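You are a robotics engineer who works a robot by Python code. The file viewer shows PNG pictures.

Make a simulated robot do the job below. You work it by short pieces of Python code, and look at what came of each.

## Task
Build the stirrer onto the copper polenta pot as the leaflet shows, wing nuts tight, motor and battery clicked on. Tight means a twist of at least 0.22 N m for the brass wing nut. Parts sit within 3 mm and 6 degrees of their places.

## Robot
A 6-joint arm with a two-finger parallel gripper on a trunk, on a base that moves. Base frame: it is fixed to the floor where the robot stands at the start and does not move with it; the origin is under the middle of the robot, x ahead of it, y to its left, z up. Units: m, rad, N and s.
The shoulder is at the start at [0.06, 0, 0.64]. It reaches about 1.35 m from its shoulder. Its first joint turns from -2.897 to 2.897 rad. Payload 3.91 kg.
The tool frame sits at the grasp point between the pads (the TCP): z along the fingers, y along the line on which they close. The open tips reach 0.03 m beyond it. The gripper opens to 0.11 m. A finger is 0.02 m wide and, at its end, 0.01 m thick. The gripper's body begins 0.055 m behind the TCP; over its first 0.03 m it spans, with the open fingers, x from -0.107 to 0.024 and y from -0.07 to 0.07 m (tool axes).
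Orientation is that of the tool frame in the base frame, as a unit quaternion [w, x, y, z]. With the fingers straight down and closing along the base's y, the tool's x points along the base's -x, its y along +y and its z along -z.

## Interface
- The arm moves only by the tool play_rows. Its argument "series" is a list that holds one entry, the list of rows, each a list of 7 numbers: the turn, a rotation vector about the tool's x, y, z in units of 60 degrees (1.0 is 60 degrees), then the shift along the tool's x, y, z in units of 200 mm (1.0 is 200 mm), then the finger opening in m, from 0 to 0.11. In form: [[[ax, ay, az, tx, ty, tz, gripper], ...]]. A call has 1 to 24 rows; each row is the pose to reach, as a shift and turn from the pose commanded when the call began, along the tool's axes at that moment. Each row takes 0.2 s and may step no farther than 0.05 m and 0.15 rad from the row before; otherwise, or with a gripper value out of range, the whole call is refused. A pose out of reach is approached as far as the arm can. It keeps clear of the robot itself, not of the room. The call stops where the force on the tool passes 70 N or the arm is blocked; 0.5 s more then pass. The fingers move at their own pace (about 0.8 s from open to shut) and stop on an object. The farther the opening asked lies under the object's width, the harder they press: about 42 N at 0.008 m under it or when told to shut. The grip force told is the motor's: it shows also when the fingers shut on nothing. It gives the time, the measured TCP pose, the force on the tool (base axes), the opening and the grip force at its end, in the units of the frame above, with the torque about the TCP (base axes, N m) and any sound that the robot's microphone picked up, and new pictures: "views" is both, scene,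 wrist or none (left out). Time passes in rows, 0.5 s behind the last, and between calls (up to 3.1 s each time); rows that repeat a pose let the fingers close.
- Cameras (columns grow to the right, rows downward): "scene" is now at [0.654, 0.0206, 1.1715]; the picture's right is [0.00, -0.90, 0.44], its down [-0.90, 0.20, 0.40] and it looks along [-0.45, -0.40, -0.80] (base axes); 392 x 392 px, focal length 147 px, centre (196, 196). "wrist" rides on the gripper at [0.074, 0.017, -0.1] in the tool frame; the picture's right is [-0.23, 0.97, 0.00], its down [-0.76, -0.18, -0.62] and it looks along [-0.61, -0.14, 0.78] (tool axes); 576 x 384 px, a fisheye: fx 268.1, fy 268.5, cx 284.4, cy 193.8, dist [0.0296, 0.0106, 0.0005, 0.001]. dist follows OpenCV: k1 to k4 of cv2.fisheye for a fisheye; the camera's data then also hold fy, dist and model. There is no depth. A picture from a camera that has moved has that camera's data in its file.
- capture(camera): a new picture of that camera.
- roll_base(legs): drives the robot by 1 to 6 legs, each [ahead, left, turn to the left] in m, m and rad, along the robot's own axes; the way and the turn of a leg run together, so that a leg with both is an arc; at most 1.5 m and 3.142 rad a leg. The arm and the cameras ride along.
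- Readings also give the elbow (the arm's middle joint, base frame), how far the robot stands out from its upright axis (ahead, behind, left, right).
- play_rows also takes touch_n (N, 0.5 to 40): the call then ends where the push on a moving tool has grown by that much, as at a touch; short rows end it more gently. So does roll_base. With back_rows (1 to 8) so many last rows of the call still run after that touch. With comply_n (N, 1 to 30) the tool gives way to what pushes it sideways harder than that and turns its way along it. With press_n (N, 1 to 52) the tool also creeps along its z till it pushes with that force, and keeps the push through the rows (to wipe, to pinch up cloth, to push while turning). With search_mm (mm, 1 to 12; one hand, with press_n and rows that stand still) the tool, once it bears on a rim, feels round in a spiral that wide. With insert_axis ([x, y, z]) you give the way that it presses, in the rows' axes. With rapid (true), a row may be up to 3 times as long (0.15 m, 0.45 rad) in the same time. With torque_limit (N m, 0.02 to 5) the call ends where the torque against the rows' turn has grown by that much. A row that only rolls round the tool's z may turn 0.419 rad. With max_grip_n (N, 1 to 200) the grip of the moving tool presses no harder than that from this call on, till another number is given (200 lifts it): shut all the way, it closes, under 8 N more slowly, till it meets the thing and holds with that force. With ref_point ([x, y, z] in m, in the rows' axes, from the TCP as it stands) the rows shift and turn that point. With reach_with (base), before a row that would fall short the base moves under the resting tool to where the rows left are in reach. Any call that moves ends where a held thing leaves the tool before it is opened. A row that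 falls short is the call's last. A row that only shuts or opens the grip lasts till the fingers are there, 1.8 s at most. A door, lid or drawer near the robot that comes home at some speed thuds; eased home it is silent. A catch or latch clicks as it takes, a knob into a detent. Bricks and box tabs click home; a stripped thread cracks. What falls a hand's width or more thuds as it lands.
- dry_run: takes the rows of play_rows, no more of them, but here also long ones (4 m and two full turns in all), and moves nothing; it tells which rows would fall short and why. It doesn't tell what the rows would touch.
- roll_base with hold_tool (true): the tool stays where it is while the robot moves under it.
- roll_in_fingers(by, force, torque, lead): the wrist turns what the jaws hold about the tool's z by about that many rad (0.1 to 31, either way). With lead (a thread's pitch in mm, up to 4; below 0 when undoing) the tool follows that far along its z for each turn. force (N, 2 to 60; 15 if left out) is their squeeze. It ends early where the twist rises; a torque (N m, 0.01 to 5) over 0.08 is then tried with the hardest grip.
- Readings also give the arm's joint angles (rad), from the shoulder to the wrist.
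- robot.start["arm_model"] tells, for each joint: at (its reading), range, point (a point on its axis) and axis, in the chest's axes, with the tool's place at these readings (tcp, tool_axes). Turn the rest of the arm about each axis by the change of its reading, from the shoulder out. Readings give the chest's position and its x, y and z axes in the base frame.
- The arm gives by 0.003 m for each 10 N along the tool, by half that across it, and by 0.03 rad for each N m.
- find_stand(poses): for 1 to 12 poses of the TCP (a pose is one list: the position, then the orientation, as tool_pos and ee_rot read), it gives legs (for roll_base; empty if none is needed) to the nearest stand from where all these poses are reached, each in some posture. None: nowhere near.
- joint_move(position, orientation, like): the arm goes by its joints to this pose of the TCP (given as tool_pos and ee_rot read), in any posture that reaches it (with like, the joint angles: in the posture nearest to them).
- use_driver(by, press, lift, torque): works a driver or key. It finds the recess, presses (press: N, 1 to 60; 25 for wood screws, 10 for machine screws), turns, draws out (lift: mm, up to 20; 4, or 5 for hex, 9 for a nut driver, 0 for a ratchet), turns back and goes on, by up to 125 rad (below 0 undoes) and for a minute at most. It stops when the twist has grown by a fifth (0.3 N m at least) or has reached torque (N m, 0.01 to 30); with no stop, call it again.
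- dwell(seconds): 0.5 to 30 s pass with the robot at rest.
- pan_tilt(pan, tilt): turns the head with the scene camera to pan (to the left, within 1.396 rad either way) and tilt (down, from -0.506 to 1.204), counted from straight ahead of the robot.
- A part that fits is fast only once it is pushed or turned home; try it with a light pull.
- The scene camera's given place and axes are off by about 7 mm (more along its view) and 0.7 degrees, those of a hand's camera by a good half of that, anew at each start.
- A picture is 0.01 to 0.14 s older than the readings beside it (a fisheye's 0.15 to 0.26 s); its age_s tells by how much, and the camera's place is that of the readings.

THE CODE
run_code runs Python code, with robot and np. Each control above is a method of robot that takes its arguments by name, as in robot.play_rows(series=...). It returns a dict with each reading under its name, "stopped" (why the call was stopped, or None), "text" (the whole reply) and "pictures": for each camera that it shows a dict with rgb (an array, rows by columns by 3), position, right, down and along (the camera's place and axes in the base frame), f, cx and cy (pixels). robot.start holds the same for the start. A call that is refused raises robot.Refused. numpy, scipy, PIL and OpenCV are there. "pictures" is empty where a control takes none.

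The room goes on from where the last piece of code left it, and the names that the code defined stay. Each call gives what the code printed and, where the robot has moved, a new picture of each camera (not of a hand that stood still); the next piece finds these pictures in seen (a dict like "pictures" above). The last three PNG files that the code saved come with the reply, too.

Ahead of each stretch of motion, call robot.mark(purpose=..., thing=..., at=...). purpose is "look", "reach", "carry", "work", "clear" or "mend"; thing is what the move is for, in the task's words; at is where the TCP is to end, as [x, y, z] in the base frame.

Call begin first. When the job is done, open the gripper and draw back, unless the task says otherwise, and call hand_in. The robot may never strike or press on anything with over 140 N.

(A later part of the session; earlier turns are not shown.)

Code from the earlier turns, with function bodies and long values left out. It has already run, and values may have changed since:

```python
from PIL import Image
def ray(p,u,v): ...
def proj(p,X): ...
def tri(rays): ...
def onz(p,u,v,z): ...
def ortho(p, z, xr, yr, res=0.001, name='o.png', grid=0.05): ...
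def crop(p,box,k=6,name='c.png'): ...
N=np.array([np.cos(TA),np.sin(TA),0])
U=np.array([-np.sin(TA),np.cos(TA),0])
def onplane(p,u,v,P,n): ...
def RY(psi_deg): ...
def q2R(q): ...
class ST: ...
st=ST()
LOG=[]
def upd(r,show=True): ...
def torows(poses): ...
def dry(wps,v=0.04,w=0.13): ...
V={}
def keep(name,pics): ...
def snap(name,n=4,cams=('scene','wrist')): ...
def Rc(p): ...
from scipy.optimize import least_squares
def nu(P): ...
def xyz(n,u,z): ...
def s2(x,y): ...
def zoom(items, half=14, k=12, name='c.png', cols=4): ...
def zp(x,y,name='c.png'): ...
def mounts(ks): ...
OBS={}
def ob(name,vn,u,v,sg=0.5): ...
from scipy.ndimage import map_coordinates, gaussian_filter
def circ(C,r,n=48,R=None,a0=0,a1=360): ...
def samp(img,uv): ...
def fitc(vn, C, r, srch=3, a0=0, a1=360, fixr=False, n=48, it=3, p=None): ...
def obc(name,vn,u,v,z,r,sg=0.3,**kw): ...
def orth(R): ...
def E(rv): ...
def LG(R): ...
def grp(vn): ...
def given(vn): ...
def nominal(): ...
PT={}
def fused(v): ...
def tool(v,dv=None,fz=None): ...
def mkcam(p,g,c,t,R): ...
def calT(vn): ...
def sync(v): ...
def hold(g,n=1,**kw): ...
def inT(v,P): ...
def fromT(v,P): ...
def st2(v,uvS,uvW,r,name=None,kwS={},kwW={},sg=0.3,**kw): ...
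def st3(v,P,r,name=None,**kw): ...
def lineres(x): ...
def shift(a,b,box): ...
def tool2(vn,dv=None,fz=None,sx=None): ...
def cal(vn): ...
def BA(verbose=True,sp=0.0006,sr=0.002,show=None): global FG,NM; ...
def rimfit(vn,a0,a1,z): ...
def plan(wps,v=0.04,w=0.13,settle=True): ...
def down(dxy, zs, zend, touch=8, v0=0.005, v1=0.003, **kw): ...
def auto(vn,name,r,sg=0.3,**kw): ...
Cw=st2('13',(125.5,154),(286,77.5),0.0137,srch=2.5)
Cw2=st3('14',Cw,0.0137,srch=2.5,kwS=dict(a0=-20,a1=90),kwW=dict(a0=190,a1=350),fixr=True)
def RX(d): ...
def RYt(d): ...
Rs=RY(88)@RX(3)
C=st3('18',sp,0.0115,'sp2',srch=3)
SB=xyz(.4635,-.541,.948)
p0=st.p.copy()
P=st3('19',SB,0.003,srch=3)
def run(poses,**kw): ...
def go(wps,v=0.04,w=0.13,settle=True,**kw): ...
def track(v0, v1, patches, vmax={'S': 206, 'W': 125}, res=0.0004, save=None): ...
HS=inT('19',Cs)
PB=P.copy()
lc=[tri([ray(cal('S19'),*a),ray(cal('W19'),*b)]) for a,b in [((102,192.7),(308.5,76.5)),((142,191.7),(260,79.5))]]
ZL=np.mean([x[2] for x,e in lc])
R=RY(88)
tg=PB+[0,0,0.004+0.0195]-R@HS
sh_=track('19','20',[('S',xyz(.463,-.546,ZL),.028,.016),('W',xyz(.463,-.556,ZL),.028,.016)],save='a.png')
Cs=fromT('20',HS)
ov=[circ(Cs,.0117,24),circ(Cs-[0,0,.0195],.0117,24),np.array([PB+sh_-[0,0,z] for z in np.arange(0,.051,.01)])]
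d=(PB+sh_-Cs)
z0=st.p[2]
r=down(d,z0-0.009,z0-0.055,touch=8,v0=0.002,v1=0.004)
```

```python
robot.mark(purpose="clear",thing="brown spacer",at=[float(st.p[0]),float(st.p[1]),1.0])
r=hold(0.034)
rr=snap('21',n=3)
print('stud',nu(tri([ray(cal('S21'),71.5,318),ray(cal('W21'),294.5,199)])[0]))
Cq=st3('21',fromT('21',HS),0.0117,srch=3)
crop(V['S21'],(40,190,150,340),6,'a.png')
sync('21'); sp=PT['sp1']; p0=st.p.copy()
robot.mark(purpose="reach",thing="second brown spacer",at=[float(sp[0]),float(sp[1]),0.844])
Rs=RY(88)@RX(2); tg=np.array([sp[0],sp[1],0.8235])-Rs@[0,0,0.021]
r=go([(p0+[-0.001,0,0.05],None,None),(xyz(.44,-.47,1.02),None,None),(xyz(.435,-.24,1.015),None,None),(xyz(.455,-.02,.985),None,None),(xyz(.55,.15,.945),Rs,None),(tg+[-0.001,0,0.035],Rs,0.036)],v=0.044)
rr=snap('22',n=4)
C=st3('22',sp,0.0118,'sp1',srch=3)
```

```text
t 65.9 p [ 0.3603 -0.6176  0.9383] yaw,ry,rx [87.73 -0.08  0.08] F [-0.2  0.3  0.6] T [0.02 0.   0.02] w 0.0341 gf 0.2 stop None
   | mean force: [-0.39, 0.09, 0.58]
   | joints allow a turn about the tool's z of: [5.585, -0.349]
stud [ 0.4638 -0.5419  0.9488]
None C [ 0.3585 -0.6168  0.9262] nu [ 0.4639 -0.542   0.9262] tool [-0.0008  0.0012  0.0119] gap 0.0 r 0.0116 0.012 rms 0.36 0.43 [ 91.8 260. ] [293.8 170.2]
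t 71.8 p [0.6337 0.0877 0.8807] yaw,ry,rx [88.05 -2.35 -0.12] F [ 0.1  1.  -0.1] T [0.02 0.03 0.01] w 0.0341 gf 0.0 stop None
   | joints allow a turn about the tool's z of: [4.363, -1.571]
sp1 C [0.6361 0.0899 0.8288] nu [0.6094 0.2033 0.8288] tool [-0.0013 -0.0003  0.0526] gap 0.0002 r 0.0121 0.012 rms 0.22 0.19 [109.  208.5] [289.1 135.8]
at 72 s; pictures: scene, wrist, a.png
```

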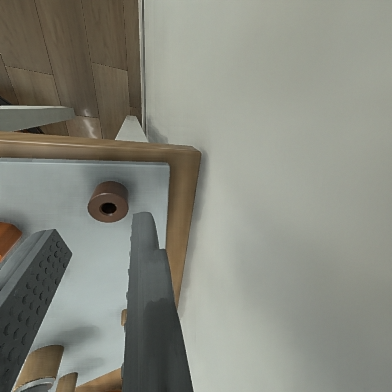

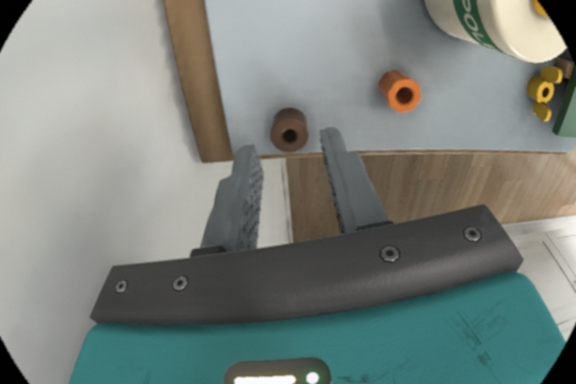

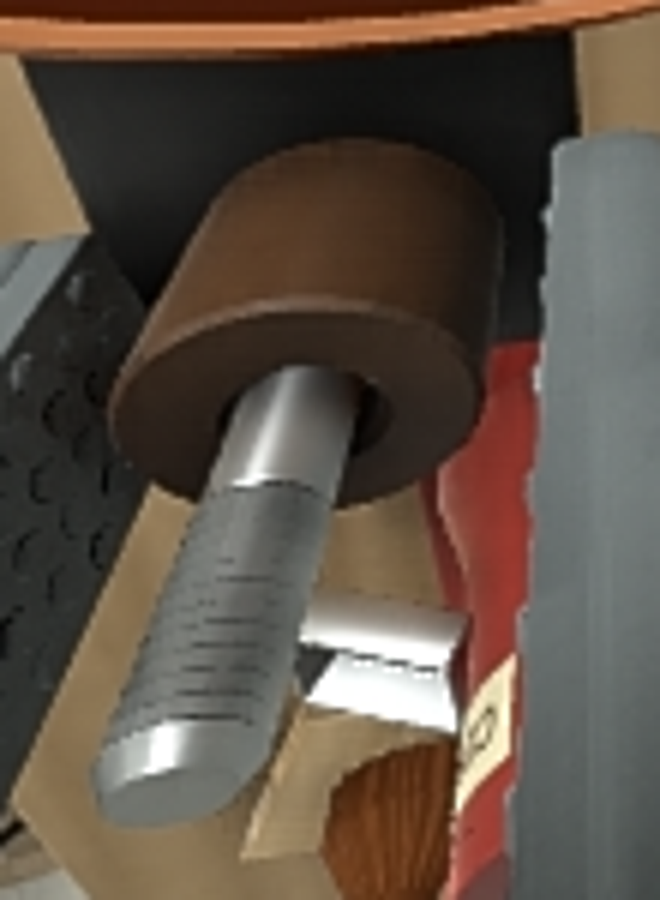

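```python
auto('W22','orange0',.005,srch=3); auto('W22','wn2',.0037,srch=3)
sync('22'); tg=np.array([C[0],C[1],C[2]-0.0065])-Rs@[0,0,0.021]
r=go([(tg,Rs,0.034)],v=0.02,settle=False)
r=hold(0.015)
assert 0.021<st.w<0.026
SA=PT['studA']
robot.mark(purpose="carry",thing="second brown spacer",at=[float(SA[0]),float(SA[1]),0.939])
p0=st.p.copy()
r=go([(p0+[-0.004,0,0.04],None,None),(xyz(.55,.15,.95),RY(88),None),(xyz(.465,-.01,1.0),None,None),(xyz(.4635,-.2358,1.018),RY(88),None)],v=0.042)
rr=snap('23',n=4)
Cs=st3('23',fromT('23',[0,0,.014]),0.005,srch=5)
P=st3('23',SA,0.004,srch=3)
zoom([('S23',(105,225),[circ(Cs,.0117,24),circ(Cs,.005,12),circ(P,.004,12)]),('W23',(290,140),[circ(Cs,.0117,24),circ(Cs,.005,12),circ(P,.004,12)])],half=56,k=7)
```

```text
orange0 W22 d [ 1.67 -0.56] r 0.0053 rms 0.12
wn2 W22 d [ 1.57 -0.35] r 0.0038 rms 0.11
t 73.0 p [0.6364 0.0892 0.8436] yaw,ry,rx [87.97 -1.62 -0.19] F [-0.4  1.1 -0.4] T [-0.01 -0.01  0.01] w 0.0341 gf 0.0 stop None
   | joints allow a turn about the tool's z of: [4.363, -1.571]
t 73.6 p [0.6361 0.0894 0.8437] yaw,ry,rx [87.97 -1.62 -0.19] F [-0.6 -1.2  0.2] T [-0.03  0.   -0.01] w 0.0226 gf 31.3 stop None
   | mean force: [0.16, 0.0, 0.5]
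   | joints allow a turn about the tool's z of: [4.363, -1.571]
t 77.6 p [ 0.4138 -0.3174  1.0141] yaw,ry,rx [88.06 -0.25  0.4 ] F [ 0.2  0.1 -0.4] T [0.01 0.   0.02] w 0.0224 gf 41.5 stop None
   | joints allow a turn about the tool's z of: [5.236, -0.698]
None C [ 0.4137 -0.3161  1.001 ] nu [ 0.464  -0.2362  1.001 ] tool [-0.0009  0.0002  0.0134] gap 0.0001 r 0.0044 0.0046 rms 0.22 0.22 [ 95.2 256.4] [292.1 169.3]
None C [ 0.4146 -0.3161  0.9466] nu [ 0.4649 -0.2361  0.9466] tool [-0.0006 -0.0005  0.0678] gap 0.0006 r 0.0045 0.0052 rms 0.53 0.32 [114.1 198.2] [289.4 125.2]
at 78 s; pictures: scene, wrist, c.png
```

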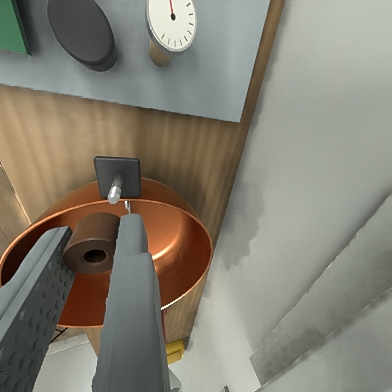

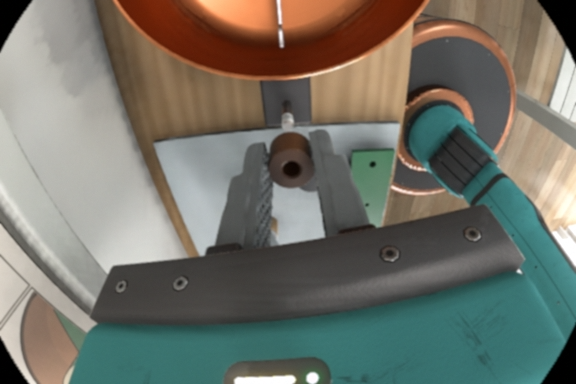

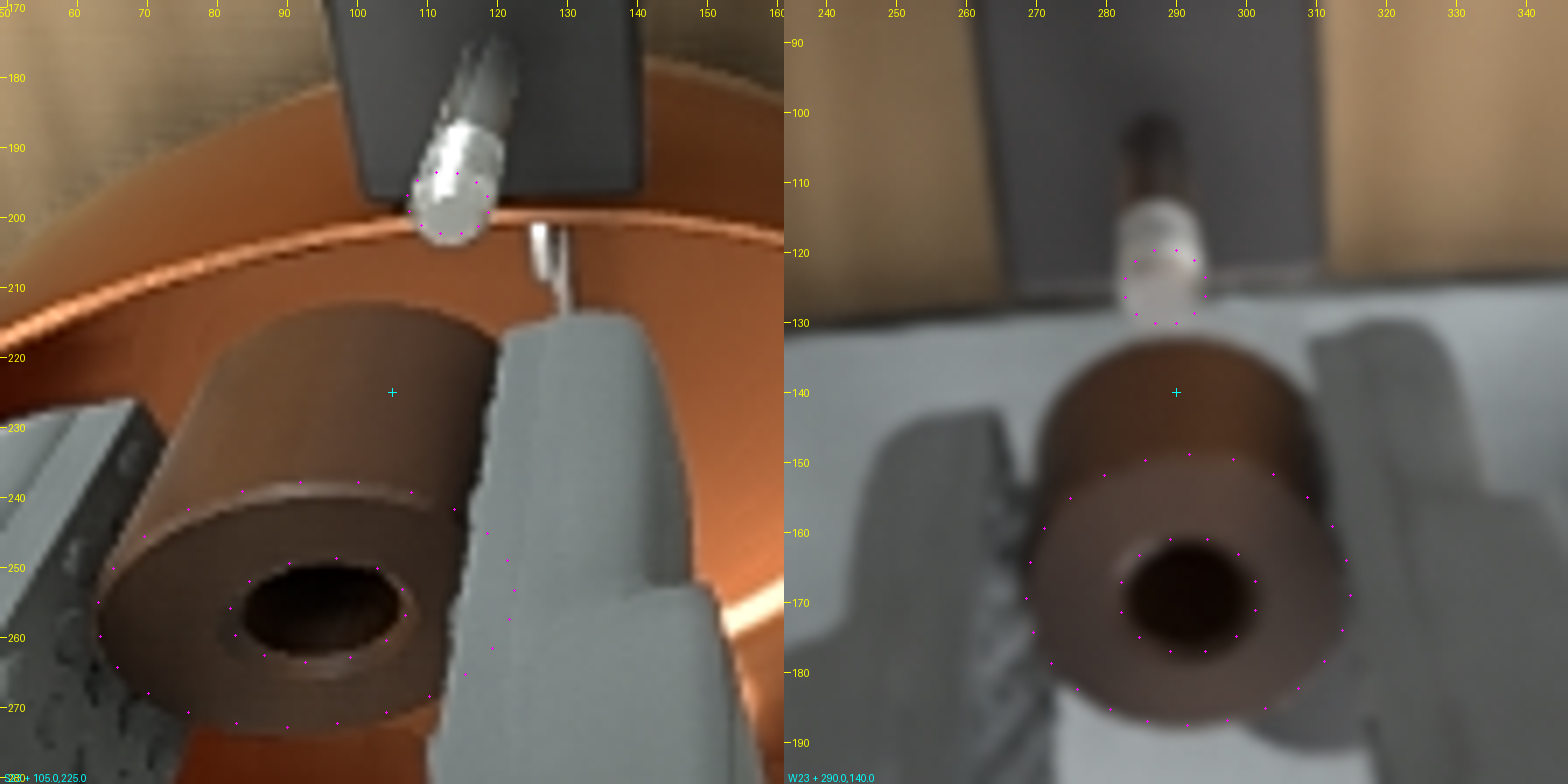

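```python
PA,e=tri([ray(cal('S23'),113.3,199.7),ray(cal('W23'),288.2,125.3)]); print(PA,nu(PA),e)
ob('studA','S23',113.3,199.7,.4); ob('studA','W23',288.2,125.3,.5); ob('thermo','S23',173.5,17,.6); auto('W23','bB0',.004,srch=2.5)
HS=inT('23',Cs); ZL=0.905
sync('23'); R=RY(88); tg=PA+[0,0,0.004+0.020]-R@HS
r=go([(tg,R,None)],v=0.018)
rr=snap('24',n=4)
sh_=track('23','24',[('S',xyz(.464,-.223,ZL),.028,.016),('W',xyz(.464,-.243,ZL),.028,.014)],save='a.png')
Cs=fromT('24',HS); d=PA+sh_-Cs; print(Cs,d)
assert np.linalg.norm(d[:2])<0.0025
sync('24'); z0=st.p[2]
r=down(d*0.8,z0-0.004,z0-0.052,touch=8,v0=0.002,v1=0.0035); print(z0-st.p[2])
```

```text
[ 0.4148 -0.3167  0.9481] [ 0.4651 -0.2366  0.9481] [0.0, 0.0]
bB0 W23 d [-1.41 -0.89] r 0.0038 rms 0.16
t 78.8 p [ 0.4147 -0.3154  0.9867] yaw,ry,rx [88.06 -0.08 -0.08] F [ 0.3  0.5 -0.1] T [ 0.02 -0.02  0.04] w 0.0224 gf 41.4 stop None
   | joints allow a turn about the tool's z of: [5.236, -0.698]
  track S dn,du [0.0001 0.0012] err 0.153 frac 1.0
  track W dn,du [-0.     0.001] err 0.085 frac 0.9
shift [ 0.0002  0.0011 -0.0002] nu [ 0.      0.0011 -0.0002]
[ 0.4139 -0.315   0.9727] [ 0.001  -0.0007 -0.0248]
t 83.0 p [ 0.4145 -0.3159  0.9395] yaw,ry,rx [88.06 -0.24 -0.09] F [0.6 0.6 0.8] T [-0.01  0.01  0.03] w 0.0224 gf 41.7 stop stopped in row 17: the force on the tool changed by as much as was asked; the commanded pose now lies on the row's line, as far along as the tool got
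   | joints allow a turn about the tool's z of: [5.236, -0.698]
   | stopped in row 17: the force on the tool changed by as much as was asked; the commanded pose now lies on the row's line, as far along as the tool got
0.04657223936414334
at 83 s; pictures: scene, wrist, a.png
```

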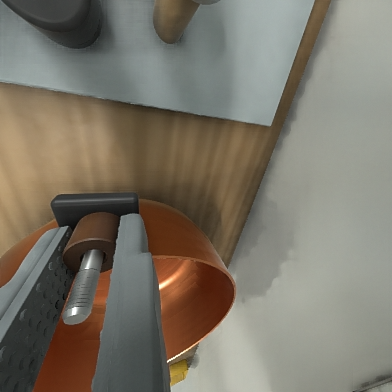

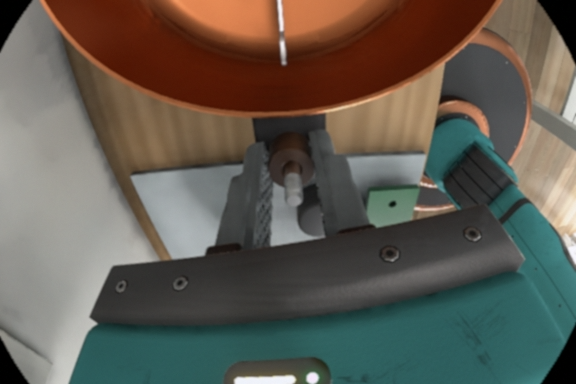

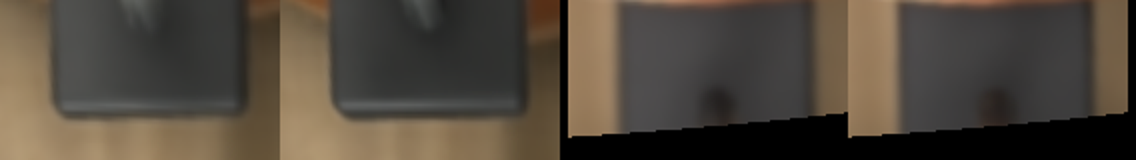

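```python
robot.mark(purpose="clear",thing="second brown spacer",at=[float(st.p[0]),float(st.p[1]),0.995])
r=hold(0.034)
rr=snap('25',n=3); sync('25'); p0=st.p.copy(); bc=PT['bC0']
robot.mark(purpose="reach",thing="green bridge",at=[float(bc[0]),float(bc[1]),0.846])
r=go([(p0+[0,0,0.048],None,0.04),(xyz(.445,-.19,1.0),RY(85),0.055),(xyz(.375,-.02,.97),RY(79.1),0.076),([bc[0],bc[1],0.90],RY(79.1),0.076)],v=0.035)
rr=snap('26',n=4)
C=st3('26',bc,0.0056,'bC0',srch=3); Ct=st3('26',PT['bT0'],0.0027,'bT0',srch=3); auto('W26','bF0',.0095,srch=3); auto('S26','bB0',.0042,srch=2.5)
```

```text
t 83.6 p [ 0.4144 -0.3155  0.9393] yaw,ry,rx [88.06 -0.08 -0.08] F [-0.5 -0.1 -0.1] T [0.02 0.   0.01] w 0.0342 gf 0.0 stop None
   | mean force: [-0.21, -0.27, 0.41]
   | joints allow a turn about the tool's z of: [5.236, -0.698]
t 87.7 p [ 0.3631 -0.035   0.9   ] yaw,ry,rx [78.97  0.07  0.09] F [ 0.8 -0.2  0.2] T [0.03 0.02 0.01] w 0.0744 gf 0.0 stop None
   | joints allow a turn about the tool's z of: [4.363, -1.396]
bC0 C [ 0.3631 -0.0359  0.832 ] nu [0.3636 0.0302 0.832 ] tool [ 0.0012 -0.0007  0.0679] gap 0.0002 r 0.0059 0.0057 rms 0.16 0.29 [114.  199.9] [287.2 122.8]
bT0 C [ 0.3474 -0.1171  0.8336] nu [ 0.3628 -0.0525  0.8336] tool [ 0.0838 -0.0009  0.0662] gap 0.0001 r 0.0026 0.0019 rms 0.12 0.29 [137.6 265.6] [253.   -1.9]
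bF0 W26 d [-0.5   0.15] r 0.0098 rms 0.13
bB0 S26 d [-0.11  0.01] r 0.0041 rms 0.14
at 88 s; pictures: scene, wrist
```

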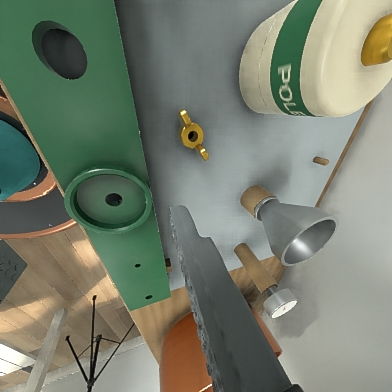

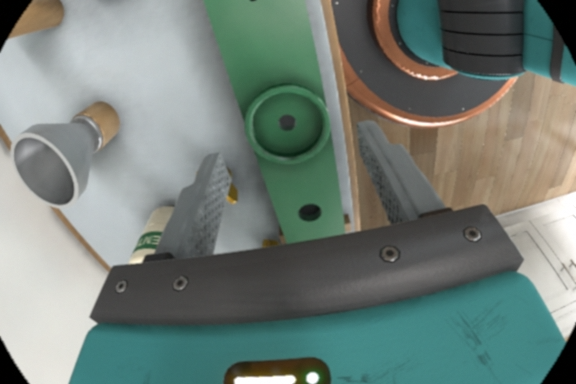

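```python
del OBS['bT0']['W26']
auto('S26','bF0',.0098,srch=3); auto('S26','wn1',.004,srch=3); auto('W26','funnel0',.0255,srch=3); auto('S26','funnel0',.0255,srch=3)
def fitl(vn,A,B,srch=4,n=40,mask=None,p=None):
    # level line from A to B; returns world points on the found edge
    p=cal(vn) if p is None else p; img=gaussian_filter(p['rgb'].astype(float),(0.6,0.6,0)); A=np.array(A);B=np.array(B)
    X=A+np.linspace(0,1,n)[:,None]*(B-A); uv=proj(p,X); t=proj(p,X+1e-3*(B-A))-uv; t/=np.linalg.norm(t,axis=1)[:,None]+1e-12; nn=np.c_[t[:,1],-t[:,0]]
    ss=np.arange(-srch,srch+.01,0.1); Q=uv[:,None]+ss[None,:,None]*nn[:,None]
    g=np.linalg.norm(samp(img,Q+0.6*nn[:,None])-samp(img,Q-0.6*nn[:,None]),axis=-1); j=g.argmax(1); h,w=img.shape[:2]
    ok=(j>0)&(j<len(ss)-1)&(g.max(1)>3)&(uv[:,0]>3)&(uv[:,1]>3)&(uv[:,0]<w-3)&(uv[:,1]<h-3)
    if mask: ok&=mask(uv[:,0],uv[:,1])
    Pn=np.array([nu(onz(p,u,v,A[2])) for u,v in Q[np.arange(n),j][ok]]); um=nu((A+B)/2)[1]
    o=least_squares(lambda c:(Pn[:,0]-c[0]-c[1]*(Pn[:,1]-um))*1e3,[Pn[:,0].mean(),0],loss='cauchy',f_scale=0.3)
    return np.array([o.x[0],np.degrees(o.x[1]),np.median(abs(o.fun)),len(Pn)])
zb=0.8324
print('S +N',fitl('S26',xyz(.391,-.06,zb),xyz(.392,.11,zb),5)); print('S -N',fitl('S26',xyz(.335,-.13,zb),xyz(.336,.11,zb),4))
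print('W +N',fitl('W26',xyz(.391,-.05,zb),xyz(.392,.13,zb),5)); print('W -N',fitl('W26',xyz(.335,-.05,zb),xyz(.336,.13,zb),4))
ov=[circ(C+[0,0,h],r_,40) for h,r_ in [(0,.028),(0.005,.028),(0,.024)]]+[np.array([xyz(.3636+s_*.028,u,zb) for u in np.arange(-.02,.09,.005)]) for s_ in (-1,1)]
zoom([('S26',C,ov),('W26',C,ov)],half=56,k=7)
for vn in ['S3','S13','W13','S14','W14','S16','W16','S19','W19','S20','W20','S21','W21','S23','W23','S24','W24','S25','W25','S10','W10']:
    uc=nu(tool(vn[1:])[0])[1]
    print(vn,fitl(vn,xyz(.681,uc-.15,.805),xyz(.681,uc+.15,.805),5,n=60,mask=(lambda u,v:v<225)).round(4),round(uc,3))
```

```text
bF0 S26 d [ 1.22 -0.91] r 0.0102 rms 0.13
wn1 S26 d [ 0.27 -0.05] r 0.0042 rms 0.1
funnel0 W26 d [ 0.57 -0.87] r 0.0257 rms 0.15
funnel0 S26 d [-0.49 -0.06] r 0.0259 rms 0.19
S +N [ 0.3921  0.7013  0.1521 38.    ]
S -N [ 0.334   0.3725  0.4002 38.    ]
W +N [ 0.3919  0.7209  0.1742 38.    ]
W -N [ 0.3359  0.6793  0.1255 37.    ]
S3 [ 0.6765  0.8221  7.3637 55.    ] -0.414
S13 [ 0.6769  0.7095  0.4806 50.    ] -0.39
W13 [ 0.6779  0.9014  0.2226 56.    ] -0.39
S14 [ 0.6799 -0.7647  1.3655 37.    ] -0.389
W14 [ 0.6769  0.5409  0.8535 49.    ] -0.389
S16 [ 0.6788  0.6816  0.5975 56.    ] -0.388
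W16 [ 0.679   0.7969  0.2697 57.    ] -0.388
S19 [ 0.6777  0.3813  0.427  60.    ] -0.54
W19 [ 0.6815 -1.6733  1.7699 57.    ] -0.54
S20 [ 0.6769  0.5067  0.4935 58.    ] -0.542
W20 [ 0.6773  0.6456  0.4707 57.    ] -0.542
S21 [ 0.676   0.3448  0.4655 43.    ] -0.543
W21 [ 0.6775  0.6066  0.7213 57.    ] -0.543
S23 [ 0.6793  0.7881  0.3374 60.    ] -0.237
W23 [ 0.6802  0.8307  0.2391 56.    ] -0.237
S24 [ 0.6789  0.601   0.3374 60.    ] -0.236
W24 [ 0.6793  0.8524  0.2362 57.    ] -0.236
S25 [ 0.6771  0.6592  0.3796 52.    ] -0.236
W25 [ 0.6785  0.8672  0.3099 55.    ] -0.236
S10 [ 0.684   0.4688  0.331  59.    ] 0.027
W10 [ 0.6839  0.8191  0.1728 45.    ] 0.027
at 88 s; pictures: c.png
```

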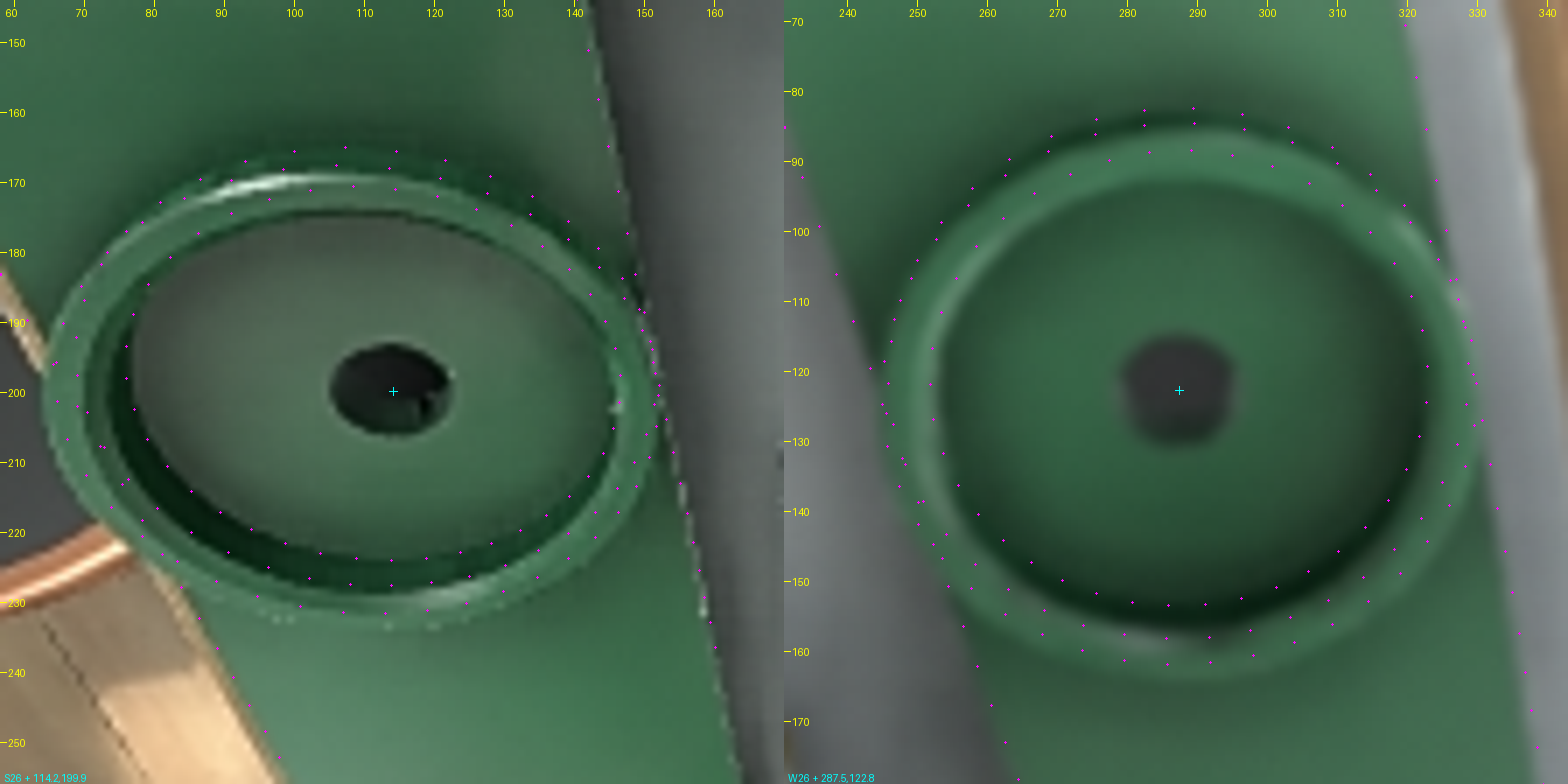

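```python
sync('26'); PB_=78.9
r=go([([C[0],C[1],0.8465],RY(PB_),0.072)],v=0.022,settle=False)
r=hold(0.046)
rr=snap('27',n=3)
assert 0.052<st.w<0.059
ax=PT['shaft1']
robot.mark(purpose="carry",thing="green bridge",at=[float(ax[0]),float(ax[1]),0.947])
sync('27'); p0=st.p.copy()
r=go([(p0+[0,0,0.05],None,None),(xyz(.365,-.01,.98),None,None),(xyz(.38,-.2,1.02),None,None),(xyz(.43,-.37,1.025),None,None),([ax[0],ax[1],1.003],RY(PB_),None)],v=0.032)
rr=snap('28',n=4)
```

```text
t 88.8 p [ 0.362  -0.0368  0.8467] yaw,ry,rx [79.04  0.   -0.  ] F [ 0.3 -0.5 -0.6] T [ 0.01  0.05 -0.01] w 0.0716 gf 0.1 stop None
   | joints allow a turn about the tool's z of: [4.363, -1.396]
t 89.4 p [ 0.3618 -0.0367  0.8469] yaw,ry,rx [79.04 -0.16 -0.02] F [ 0.9 -0.3 -1. ] T [ 0.04 -0.15 -0.06] w 0.0559 gf 41.8 stop None
   | mean force: [0.31, -0.46, 0.07]
   | joints allow a turn about the tool's z of: [4.363, -1.396]
t 95.1 p [ 0.388  -0.4667  1.003 ] yaw,ry,rx [78.97  0.18 -0.15] F [-0.4  0.8 -3.7] T [-0.04  0.06  0.01] w 0.0561 gf 41.7 stop None
   | joints allow a turn about the tool's z of: [5.236, -0.524]
at 95 s; pictures: scene, wrist
```

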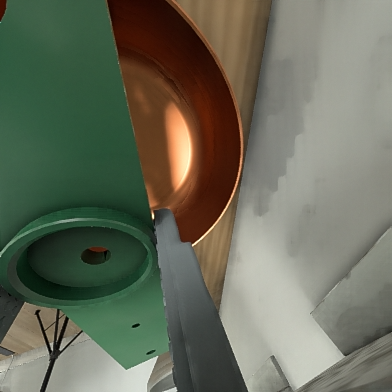

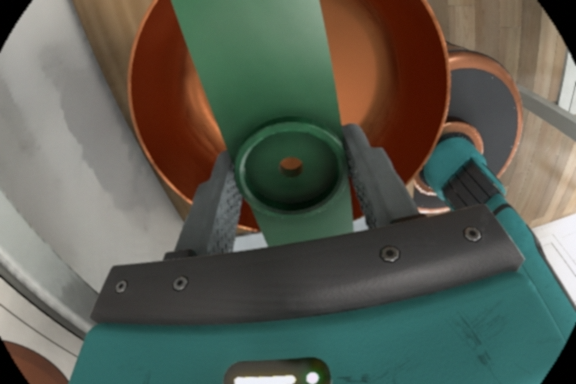

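```python
def edges(vn,X,srch,mask=None):
    p=cal(vn); img=gaussian_filter(p['rgb'].astype(float),(0.6,0.6,0)); uv=proj(p,X); t=np.gradient(uv,axis=0); t/=np.linalg.norm(t,axis=1)[:,None]+1e-12; nn=np.c_[t[:,1],-t[:,0]]
    ss=np.arange(-srch,srch+.01,0.1); Q=uv[:,None]+ss[None,:,None]*nn[:,None]
    return p,img,uv,nn,ss,Q
def rimpts(vn,C,r=0.1295,mask=None,srch=4):
    # ridge (brightest line) of the copper rim
    p,img,uv,nn,ss,Q=edges(vn,circ(C,r,240),srch); h,w=img.shape[:2]
    f=lambda q:samp(img,q)@np.array([1,0,-0.6]); g=2*f(Q)-f(Q+2.2*nn[:,None])-f(Q-2.2*nn[:,None]); j=g.argmax(1)
    ok=(j>0)&(j<len(ss)-1)&(g.max(1)>15)&(uv[:,0]>4)&(uv[:,1]>4)&(uv[:,0]<w-4)&(uv[:,1]<h-4)
    if mask: ok&=mask(uv[:,0],uv[:,1])
    return np.array([ray(p,*q)[1] for q in Q[np.arange(len(uv)),j][ok]]),p['position']
def rim(v,mS=None,mW=None,r=None,C0=(0.3865,-0.466,0.912)):
    x=np.array([*C0,r or 0.1295])
    for it in range(2):
        D=[rimpts('S'+v,x[:3],x[3],mS,5 if it==0 else 2.5),rimpts('W'+v,x[:3],x[3],mW,5 if it==0 else 2.5)]
        def f(x): return np.concatenate([(np.linalg.norm((o+d*((x[2]-o[2])/d[:,2])[:,None])[:,:2]-x[:2],axis=1)-(r or x[3]))*1e3 for d,o in D if len(d)])
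        o_=least_squares(f,x,loss='cauchy',f_scale=0.3,x_scale=1e-3); x=o_.x
        if r: x[3]=r
    print('rim',v,x,nu(x[:3]),'med',np.median(abs(o_.fun)).round(2),[len(d) for d,o in D]); return x
mS=lambda u,v:(u>150)&(v<235); mW=lambda u,v:(v<205)&((u<175)|(u>395))
for v in ('13','14','16'): rim(v); rim(v,mS,mW,r=0.1295)
print('washer13',Cw,'washer14',Cw2,'shaft16',PT['shaft1'])
rc=rim('28',mS,mW,r=0.1295); rim('28',mS,mW)
Cb=st2('28',(95,256),(291,167),0.0058,srch=4); HB=inT('28',Cb)
zb=Cb[2]; c=nu(Cb)
for vn in ('S28','W28'):
    print(vn,'+N',fitl(vn,xyz(c[0]+.028,c[1]+(.03 if vn[0]=='S' else -.085),zb),xyz(c[0]+.028,c[1]+(.075 if vn[0]=='S' else -.02),zb),7),'edge',fitl(vn,xyz(.6763,c[1]-.15,.805),xyz(.680,c[1]+.15,.805),4,n=60,mask=(lambda u,v:v<225)))
print('W -N',fitl('W28',xyz(c[0]-.028,c[1]-.085,zb),xyz(c[0]-.028,c[1]-.02,zb),7))
hB=Cb-0.153*U-0.0019*N; hT=Cb-0.084*U-0.001*N
zoom([('S28',hB),('S28',hT),('S27',proj(cal('S28'),hB)),('S27',proj(cal('S28'),hT))],half=14,k=14)
```

```text
rim 13 [ 0.3856 -0.466   0.9108  0.1292] [ 0.4634 -0.3888  0.9108] med 0.26 [115, 140]
rim 13 [ 0.3856 -0.466   0.9104  0.1295] [ 0.4633 -0.3888  0.9104] med 0.24 [77, 101]
rim 14 [ 0.3863 -0.4664  0.9114  0.1282] [ 0.4642 -0.389   0.9114] med 0.29 [97, 129]
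rim 14 [ 0.3864 -0.466   0.9098  0.1295] [ 0.4642 -0.3886  0.9098] med 0.28 [57, 99]
rim 16 [ 0.3859 -0.4656  0.9108  0.1299] [ 0.4636 -0.3883  0.9108] med 0.27 [120, 138]
rim 16 [ 0.3858 -0.4655  0.9116  0.1295] [ 0.4635 -0.3882  0.9116] med 0.22 [80, 99]
washer13 [ 0.3865 -0.4662  0.8153] washer14 [ 0.3872 -0.4659  0.8158] shaft16 [ 0.3862 -0.4653  0.9604]
rim 28 [ 0.386  -0.4651  0.9112  0.1295] [ 0.4636 -0.3878  0.9112] med 0.36 [71, 98]
rim 28 [ 0.386  -0.4651  0.9131  0.1282] [ 0.4636 -0.3878  0.9131] med 0.29 [71, 99]
None C [ 0.3873 -0.4667  0.9882] nu [ 0.4652 -0.3891  0.9882] tool [-0.0002 -0.      0.0141] gap 0.0 r 0.0061 0.0061 rms 0.13 0.19 [ 96.4 256. ] [291.  167.4]
S28 +N [ 0.4943  1.1024  0.1065 38.    ] edge [ 0.6783  0.7729  0.5372 53.    ]
W28 +N [ 0.4926  0.2304  0.0902 40.    ] edge [ 0.6782  0.7564  0.2964 54.    ]
W -N [ 0.4364  1.1386  0.0616 32.    ]
at 95 s; pictures: c.png
```

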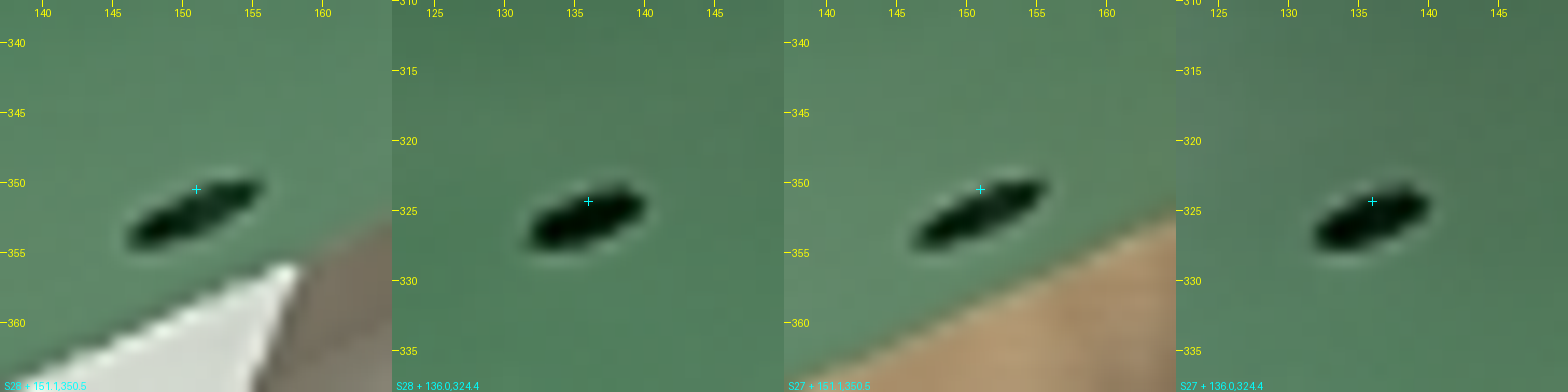

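```python
sync('28'); d=rc[:3]+0.0006*N-Cb; z0=st.p[2]
r=down(d,z0-0.016,z0-0.029,touch=6,v0=0.004,v1=0.0025)
rr=snap('29',n=4)
def bridgecheck(v):
    rc=rim(v,mS,mW,r=0.1295); Cb=fromT(v,HB); c=nu(Cb); zb=Cb[2]; print('bridge',c,'d',nu(rc[:3]+0.0006*N-Cb))
    a=fitl('W'+v,xyz(c[0]+.028,c[1]-.085,zb),xyz(c[0]+.028,c[1]-.02,zb),7); b=fitl('W'+v,xyz(c[0]-.028,c[1]-.085,zb),xyz(c[0]-.028,c[1]-.02,zb),7)
    o,dd=ray(cal('S'+v),151,352.2); X=o+dd*((Cb-0.153*U-o)@U)/(dd@U); print('angle W',(a[1]+b[1])/2,'angle S',np.degrees((Cb-X)@N/.153),'dz B',X[2]-zb)
    for cc in 'SW': print('edge',cc,fitl(cc+v,xyz(.6763,c[1]-.15,.805),xyz(.680,c[1]+.15,.805),4,n=60,mask=(lambda u,v:v<225)))
    return rc[:3]+0.0006*N-Cb
d=bridgecheck('29')
zoom([('S29',fromT('29',HB)),('W29',fromT('29',HB))],half=24,k=14)
```

```text
t 97.7 p [ 0.3864 -0.4637  0.9739] yaw,ry,rx [78.97  0.18 -0.15] F [-1.1 -1.2 -3.6] T [0.   0.02 0.03] w 0.0561 gf 42.1 stop None
   | joints allow a turn about the tool's z of: [5.236, -0.524]
rim 29 [ 0.3862 -0.4655  0.9099  0.1295] [ 0.4639 -0.3881  0.9099] med 0.35 [59, 96]
bridge [ 0.4638 -0.3864  0.9604] d [ 0.0007 -0.0017 -0.0505]
angle W 0.7914166565831373 angle S 0.7779545551490118 dz B 0.0012766736211380358
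edge S [ 0.6784 -0.0375  2.0254 57.    ]
edge W [ 0.6771  0.7355  1.9503 53.    ]
at 98 s; pictures: scene, wrist, c.png
```

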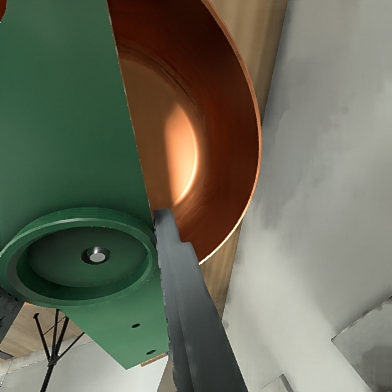

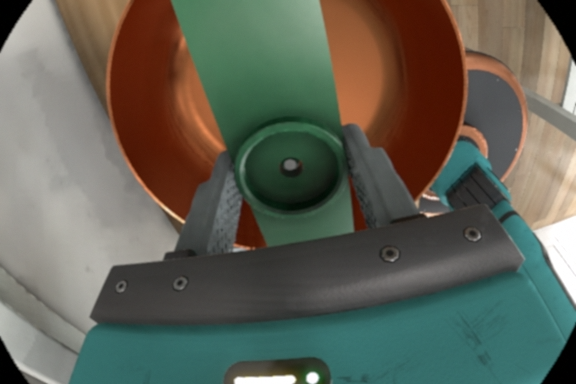

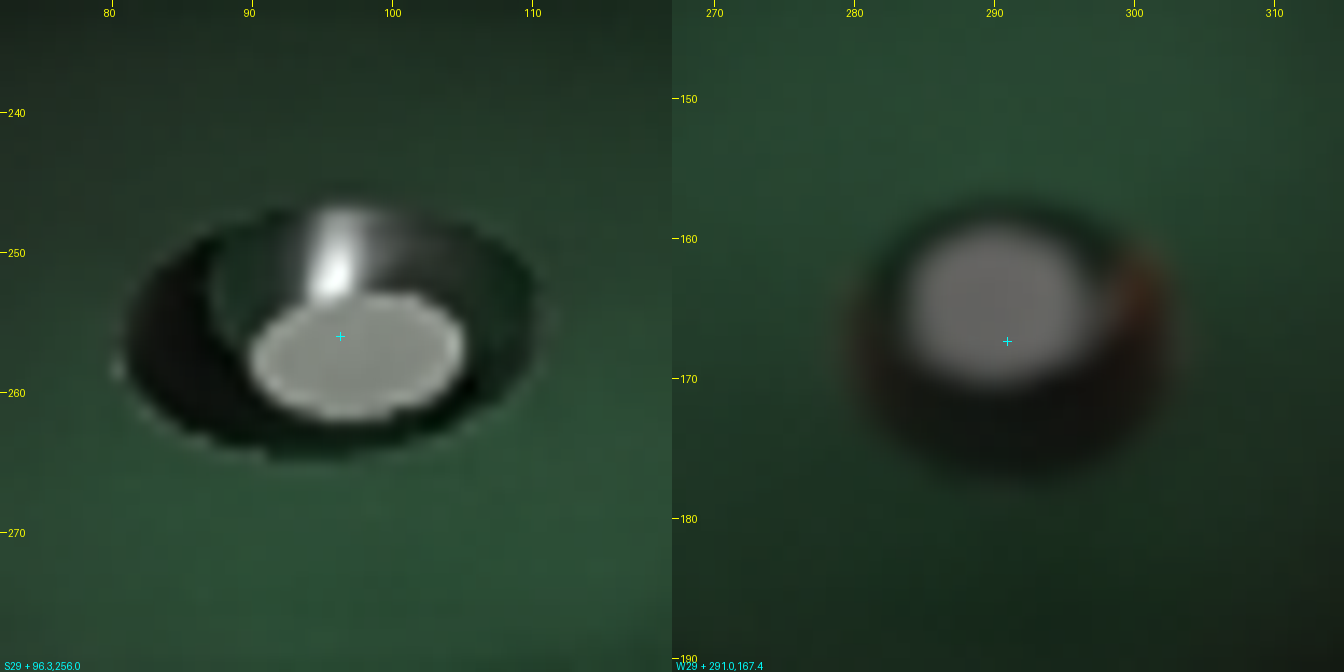

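```python
sync('29'); z0=st.p[2]; d=0.0004*N-0.0012*U
r=down(d,z0-0.003,z0-0.031,touch=3.5,v0=0.001,v1=0.002); print(z0-st.p[2])
rr=snap('30',n=4)
d=bridgecheck('30')
zoom([('S30',fromT('30',HB)),('W30',fromT('30',HB)),('S30',(148,350))],half=24,k=11)
```

```text
t 100.0 p [ 0.3865 -0.4659  0.9662] yaw,ry,rx [78.97  0.1  -0.23] F [-1.  -1.4 -4.4] T [-0.07  0.01  0.03] w 0.0561 gf 41.5 stop stopped in row 9: the force on the tool changed by as much as was asked; the commanded pose now lies on the row's line, as far along as the tool got
   | joints allow a turn about the tool's z of: [5.236, -0.524]
   | stopped in row 9: the force on the tool changed by as much as was asked; the commanded pose now lies on the row's line, as far along as the tool got
0.008274097796114543
rim 30 [ 0.3861 -0.4667  0.9114  0.1295] [ 0.464  -0.3893  0.9114] med 0.24 [54, 92]
bridge [ 0.4646 -0.3883  0.9514] d [ 0.    -0.001 -0.04 ]
angle W 0.7105252202666779 angle S 0.7484707326698802 dz B 0.0014518606222091446
edge S [ 0.679   0.1862  0.6273 31.    ]
edge W [ 0.678   0.1784  1.5554 35.    ]
at 100 s; pictures: scene, wrist, c.png
```

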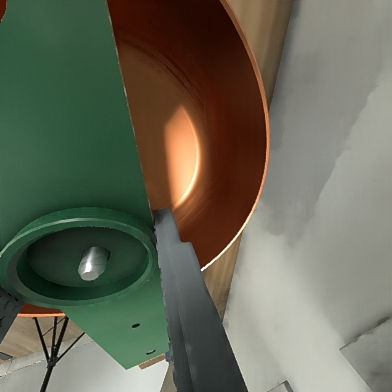

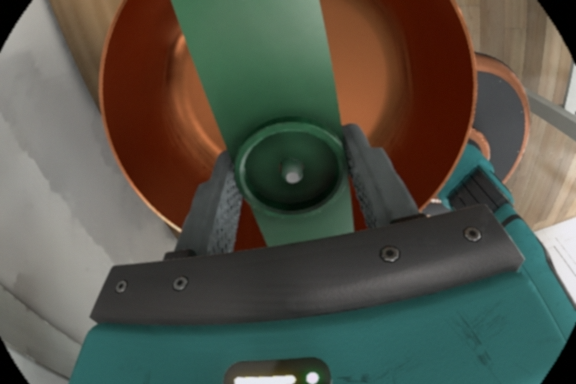

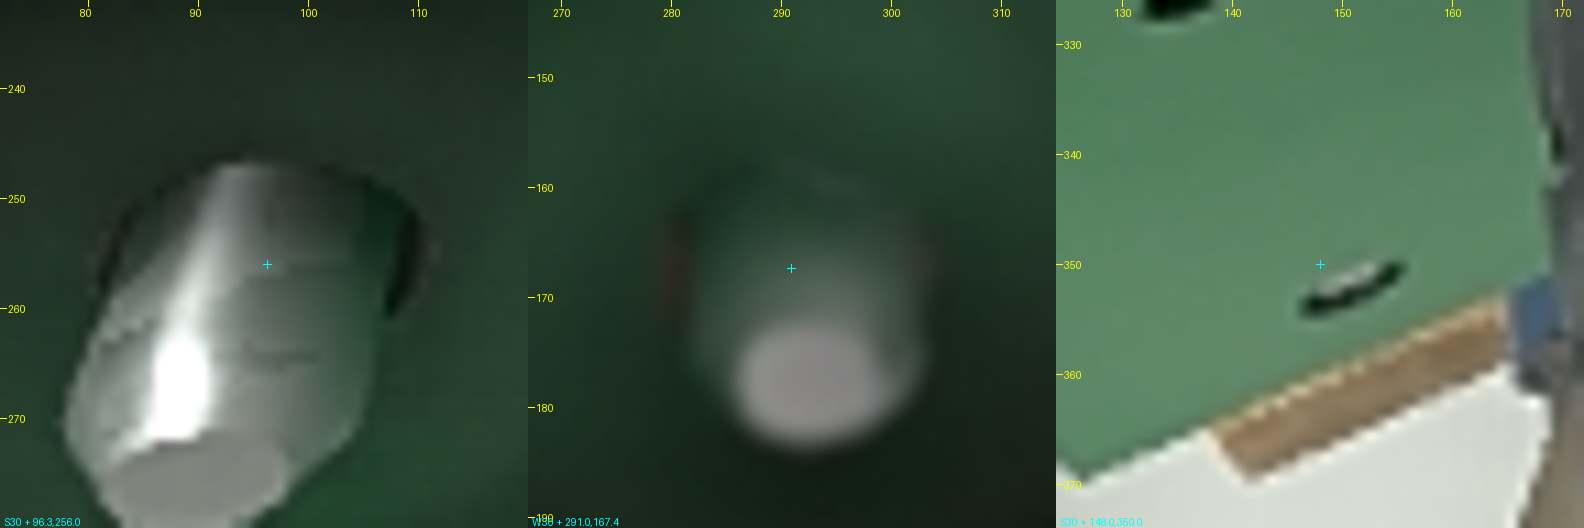

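```python
sync('30'); z0=st.p[2]
r=down(-0.0003*U,z0-0.002,z0-0.023,touch=7,v0=0.002,v1=0.0025); print(z0-st.p[2])
rr=snap('31',n=4)
d=bridgecheck('31')
zoom([('S31',fromT('31',HB)),('W31',fromT('31',HB)),('S31',(148,350))],half=24,k=11)
```

```text
t 102.7 p [ 0.386  -0.4658  0.9496] yaw,ry,rx [79.13  0.09 -0.07] F [-0.5 -2.8 -1.6] T [ 0.27 -0.06  0.13] w 0.0561 gf 42.1 stop stopped in row 11: the force on the tool changed by as much as was asked; the commanded pose now lies on the row's line, as far along as the tool got
   | joints allow a turn about the tool's z of: [5.236, -0.524]
   | stopped in row 11: the force on the tool changed by as much as was asked; the commanded pose now lies on the row's line, as far along as the tool got
0.01586325813509204
rim 31 [ 0.386  -0.4659  0.9111  0.1295] [ 0.4638 -0.3885  0.9111] med 0.21 [46, 83]
bridge [ 0.4643 -0.3879  0.9348] d [ 0.0001 -0.0006 -0.0237]
angle W 0.7543462937921228 angle S 0.7129639796015194 dz B 0.0009450910378561161
edge S [ 0.6774  0.4741  0.3426 18.    ]
edge W [ 0.6771  0.3104  2.1321 17.    ]
at 103 s; pictures: scene, wrist, c.png
```

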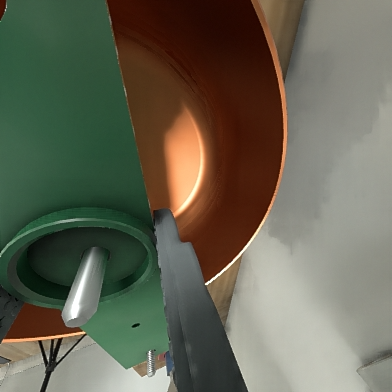

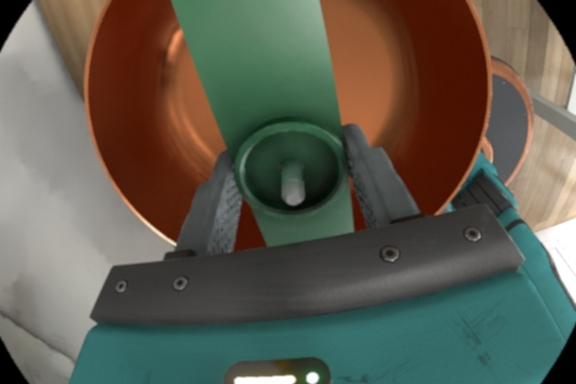

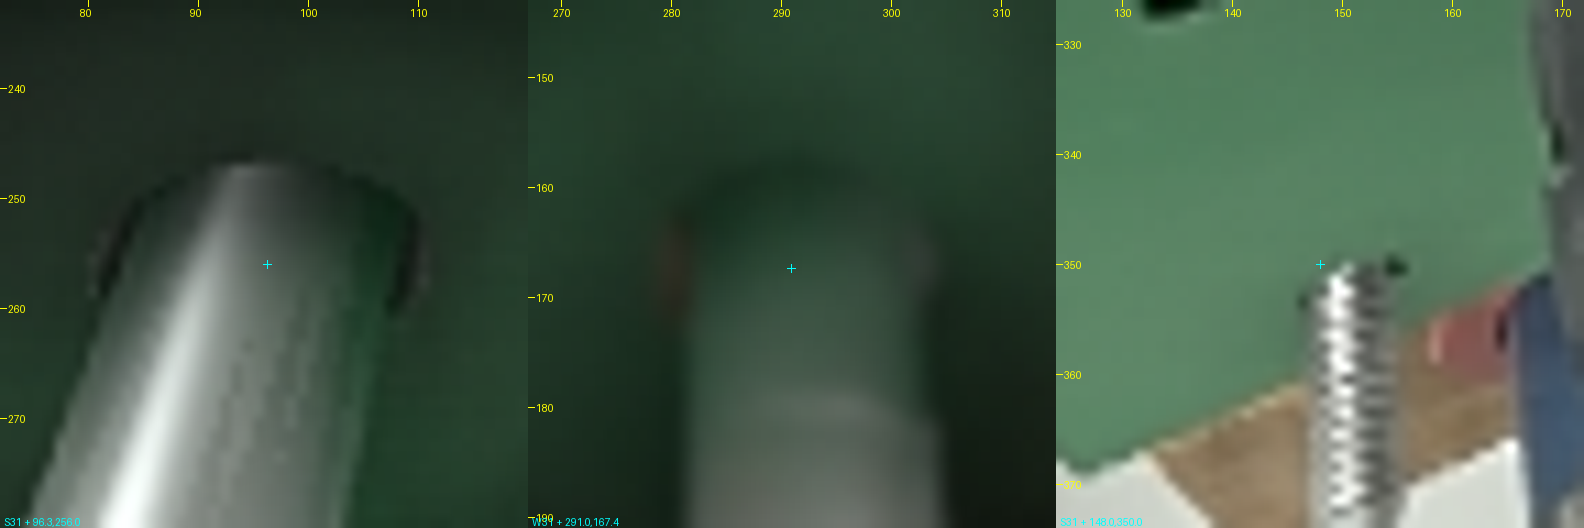

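```python
robot.mark(purpose="clear",thing="green bridge",at=[float(st.p[0]),float(st.p[1]),1.02])
r=hold(0.07)
rr=snap('32',n=3)
ring=st3('32',fromT('32',HB)+[0,0,.006],0.0275,srch=3,kwS=dict(a0=60,a1=290),kwW={})
st3('28',fromT('28',HB)+[0,0,.006],0.0275,srch=3,kwS=dict(a0=60,a1=290),kwW={})
for l in LOG[-5:]: print(l['tool_pos'],l['stands out'],round(l['stands out'][0]+.0016-l['tool_pos'][0],4),round(l['stands out'][3]-.0049+l['tool_pos'][1],4))
zoom([('S26',PT['wn1']),('S4',PT['wn1']),('W4',PT['wn1']),('W11',PT['wn1']),('S6',(42,40)),('W22',PT['wn2']),('S17',PT['wn2']),('W17',PT['wn2'])],half=40,k=5)
```

```text
t 103.3 p [ 0.3863 -0.4654  0.9493] yaw,ry,rx [78.97  0.07  0.09] F [0.2 0.7 0.4] T [ 0.    0.04 -0.03] w 0.0699 gf 0.1 stop None
   | mean force: [-0.15, -0.95, -0.4]
   | joints allow a turn about the tool's z of: [5.236, -0.524]
None C [ 0.386  -0.4647  0.9403] nu [ 0.4635 -0.3874  0.9403] tool [-0.0002  0.001   0.0082] gap 0.0013 r 0.0264 0.0273 rms 0.28 0.27 [ 86.9 268.2] [290.5 173. ]
None C [ 0.3872 -0.4673  0.9945] nu [ 0.4652 -0.3897  0.9945] tool [ 0.0004 -0.      0.0078] gap 0.0002 r 0.0281 0.0271 rms 0.45 0.4 [ 94.  268.4] [291.3 173.5]
[0.388, -0.4667, 1.003] [0.464, 0.305, 0.305, 0.562] 0.0776 0.0904
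[0.3864, -0.4637, 0.9739] [0.464, 0.305, 0.305, 0.56] 0.0792 0.0914
[0.3865, -0.4659, 0.9662] [0.464, 0.305, 0.305, 0.561] 0.0791 0.0902
[0.386, -0.4658, 0.9496] [0.464, 0.305, 0.305, 0.562] 0.0796 0.0913
[0.3863, -0.4654, 0.9493] [0.464, 0.305, 0.305, 0.561] 0.0793 0.0907
at 103 s; pictures: scene, wrist, c.png
```

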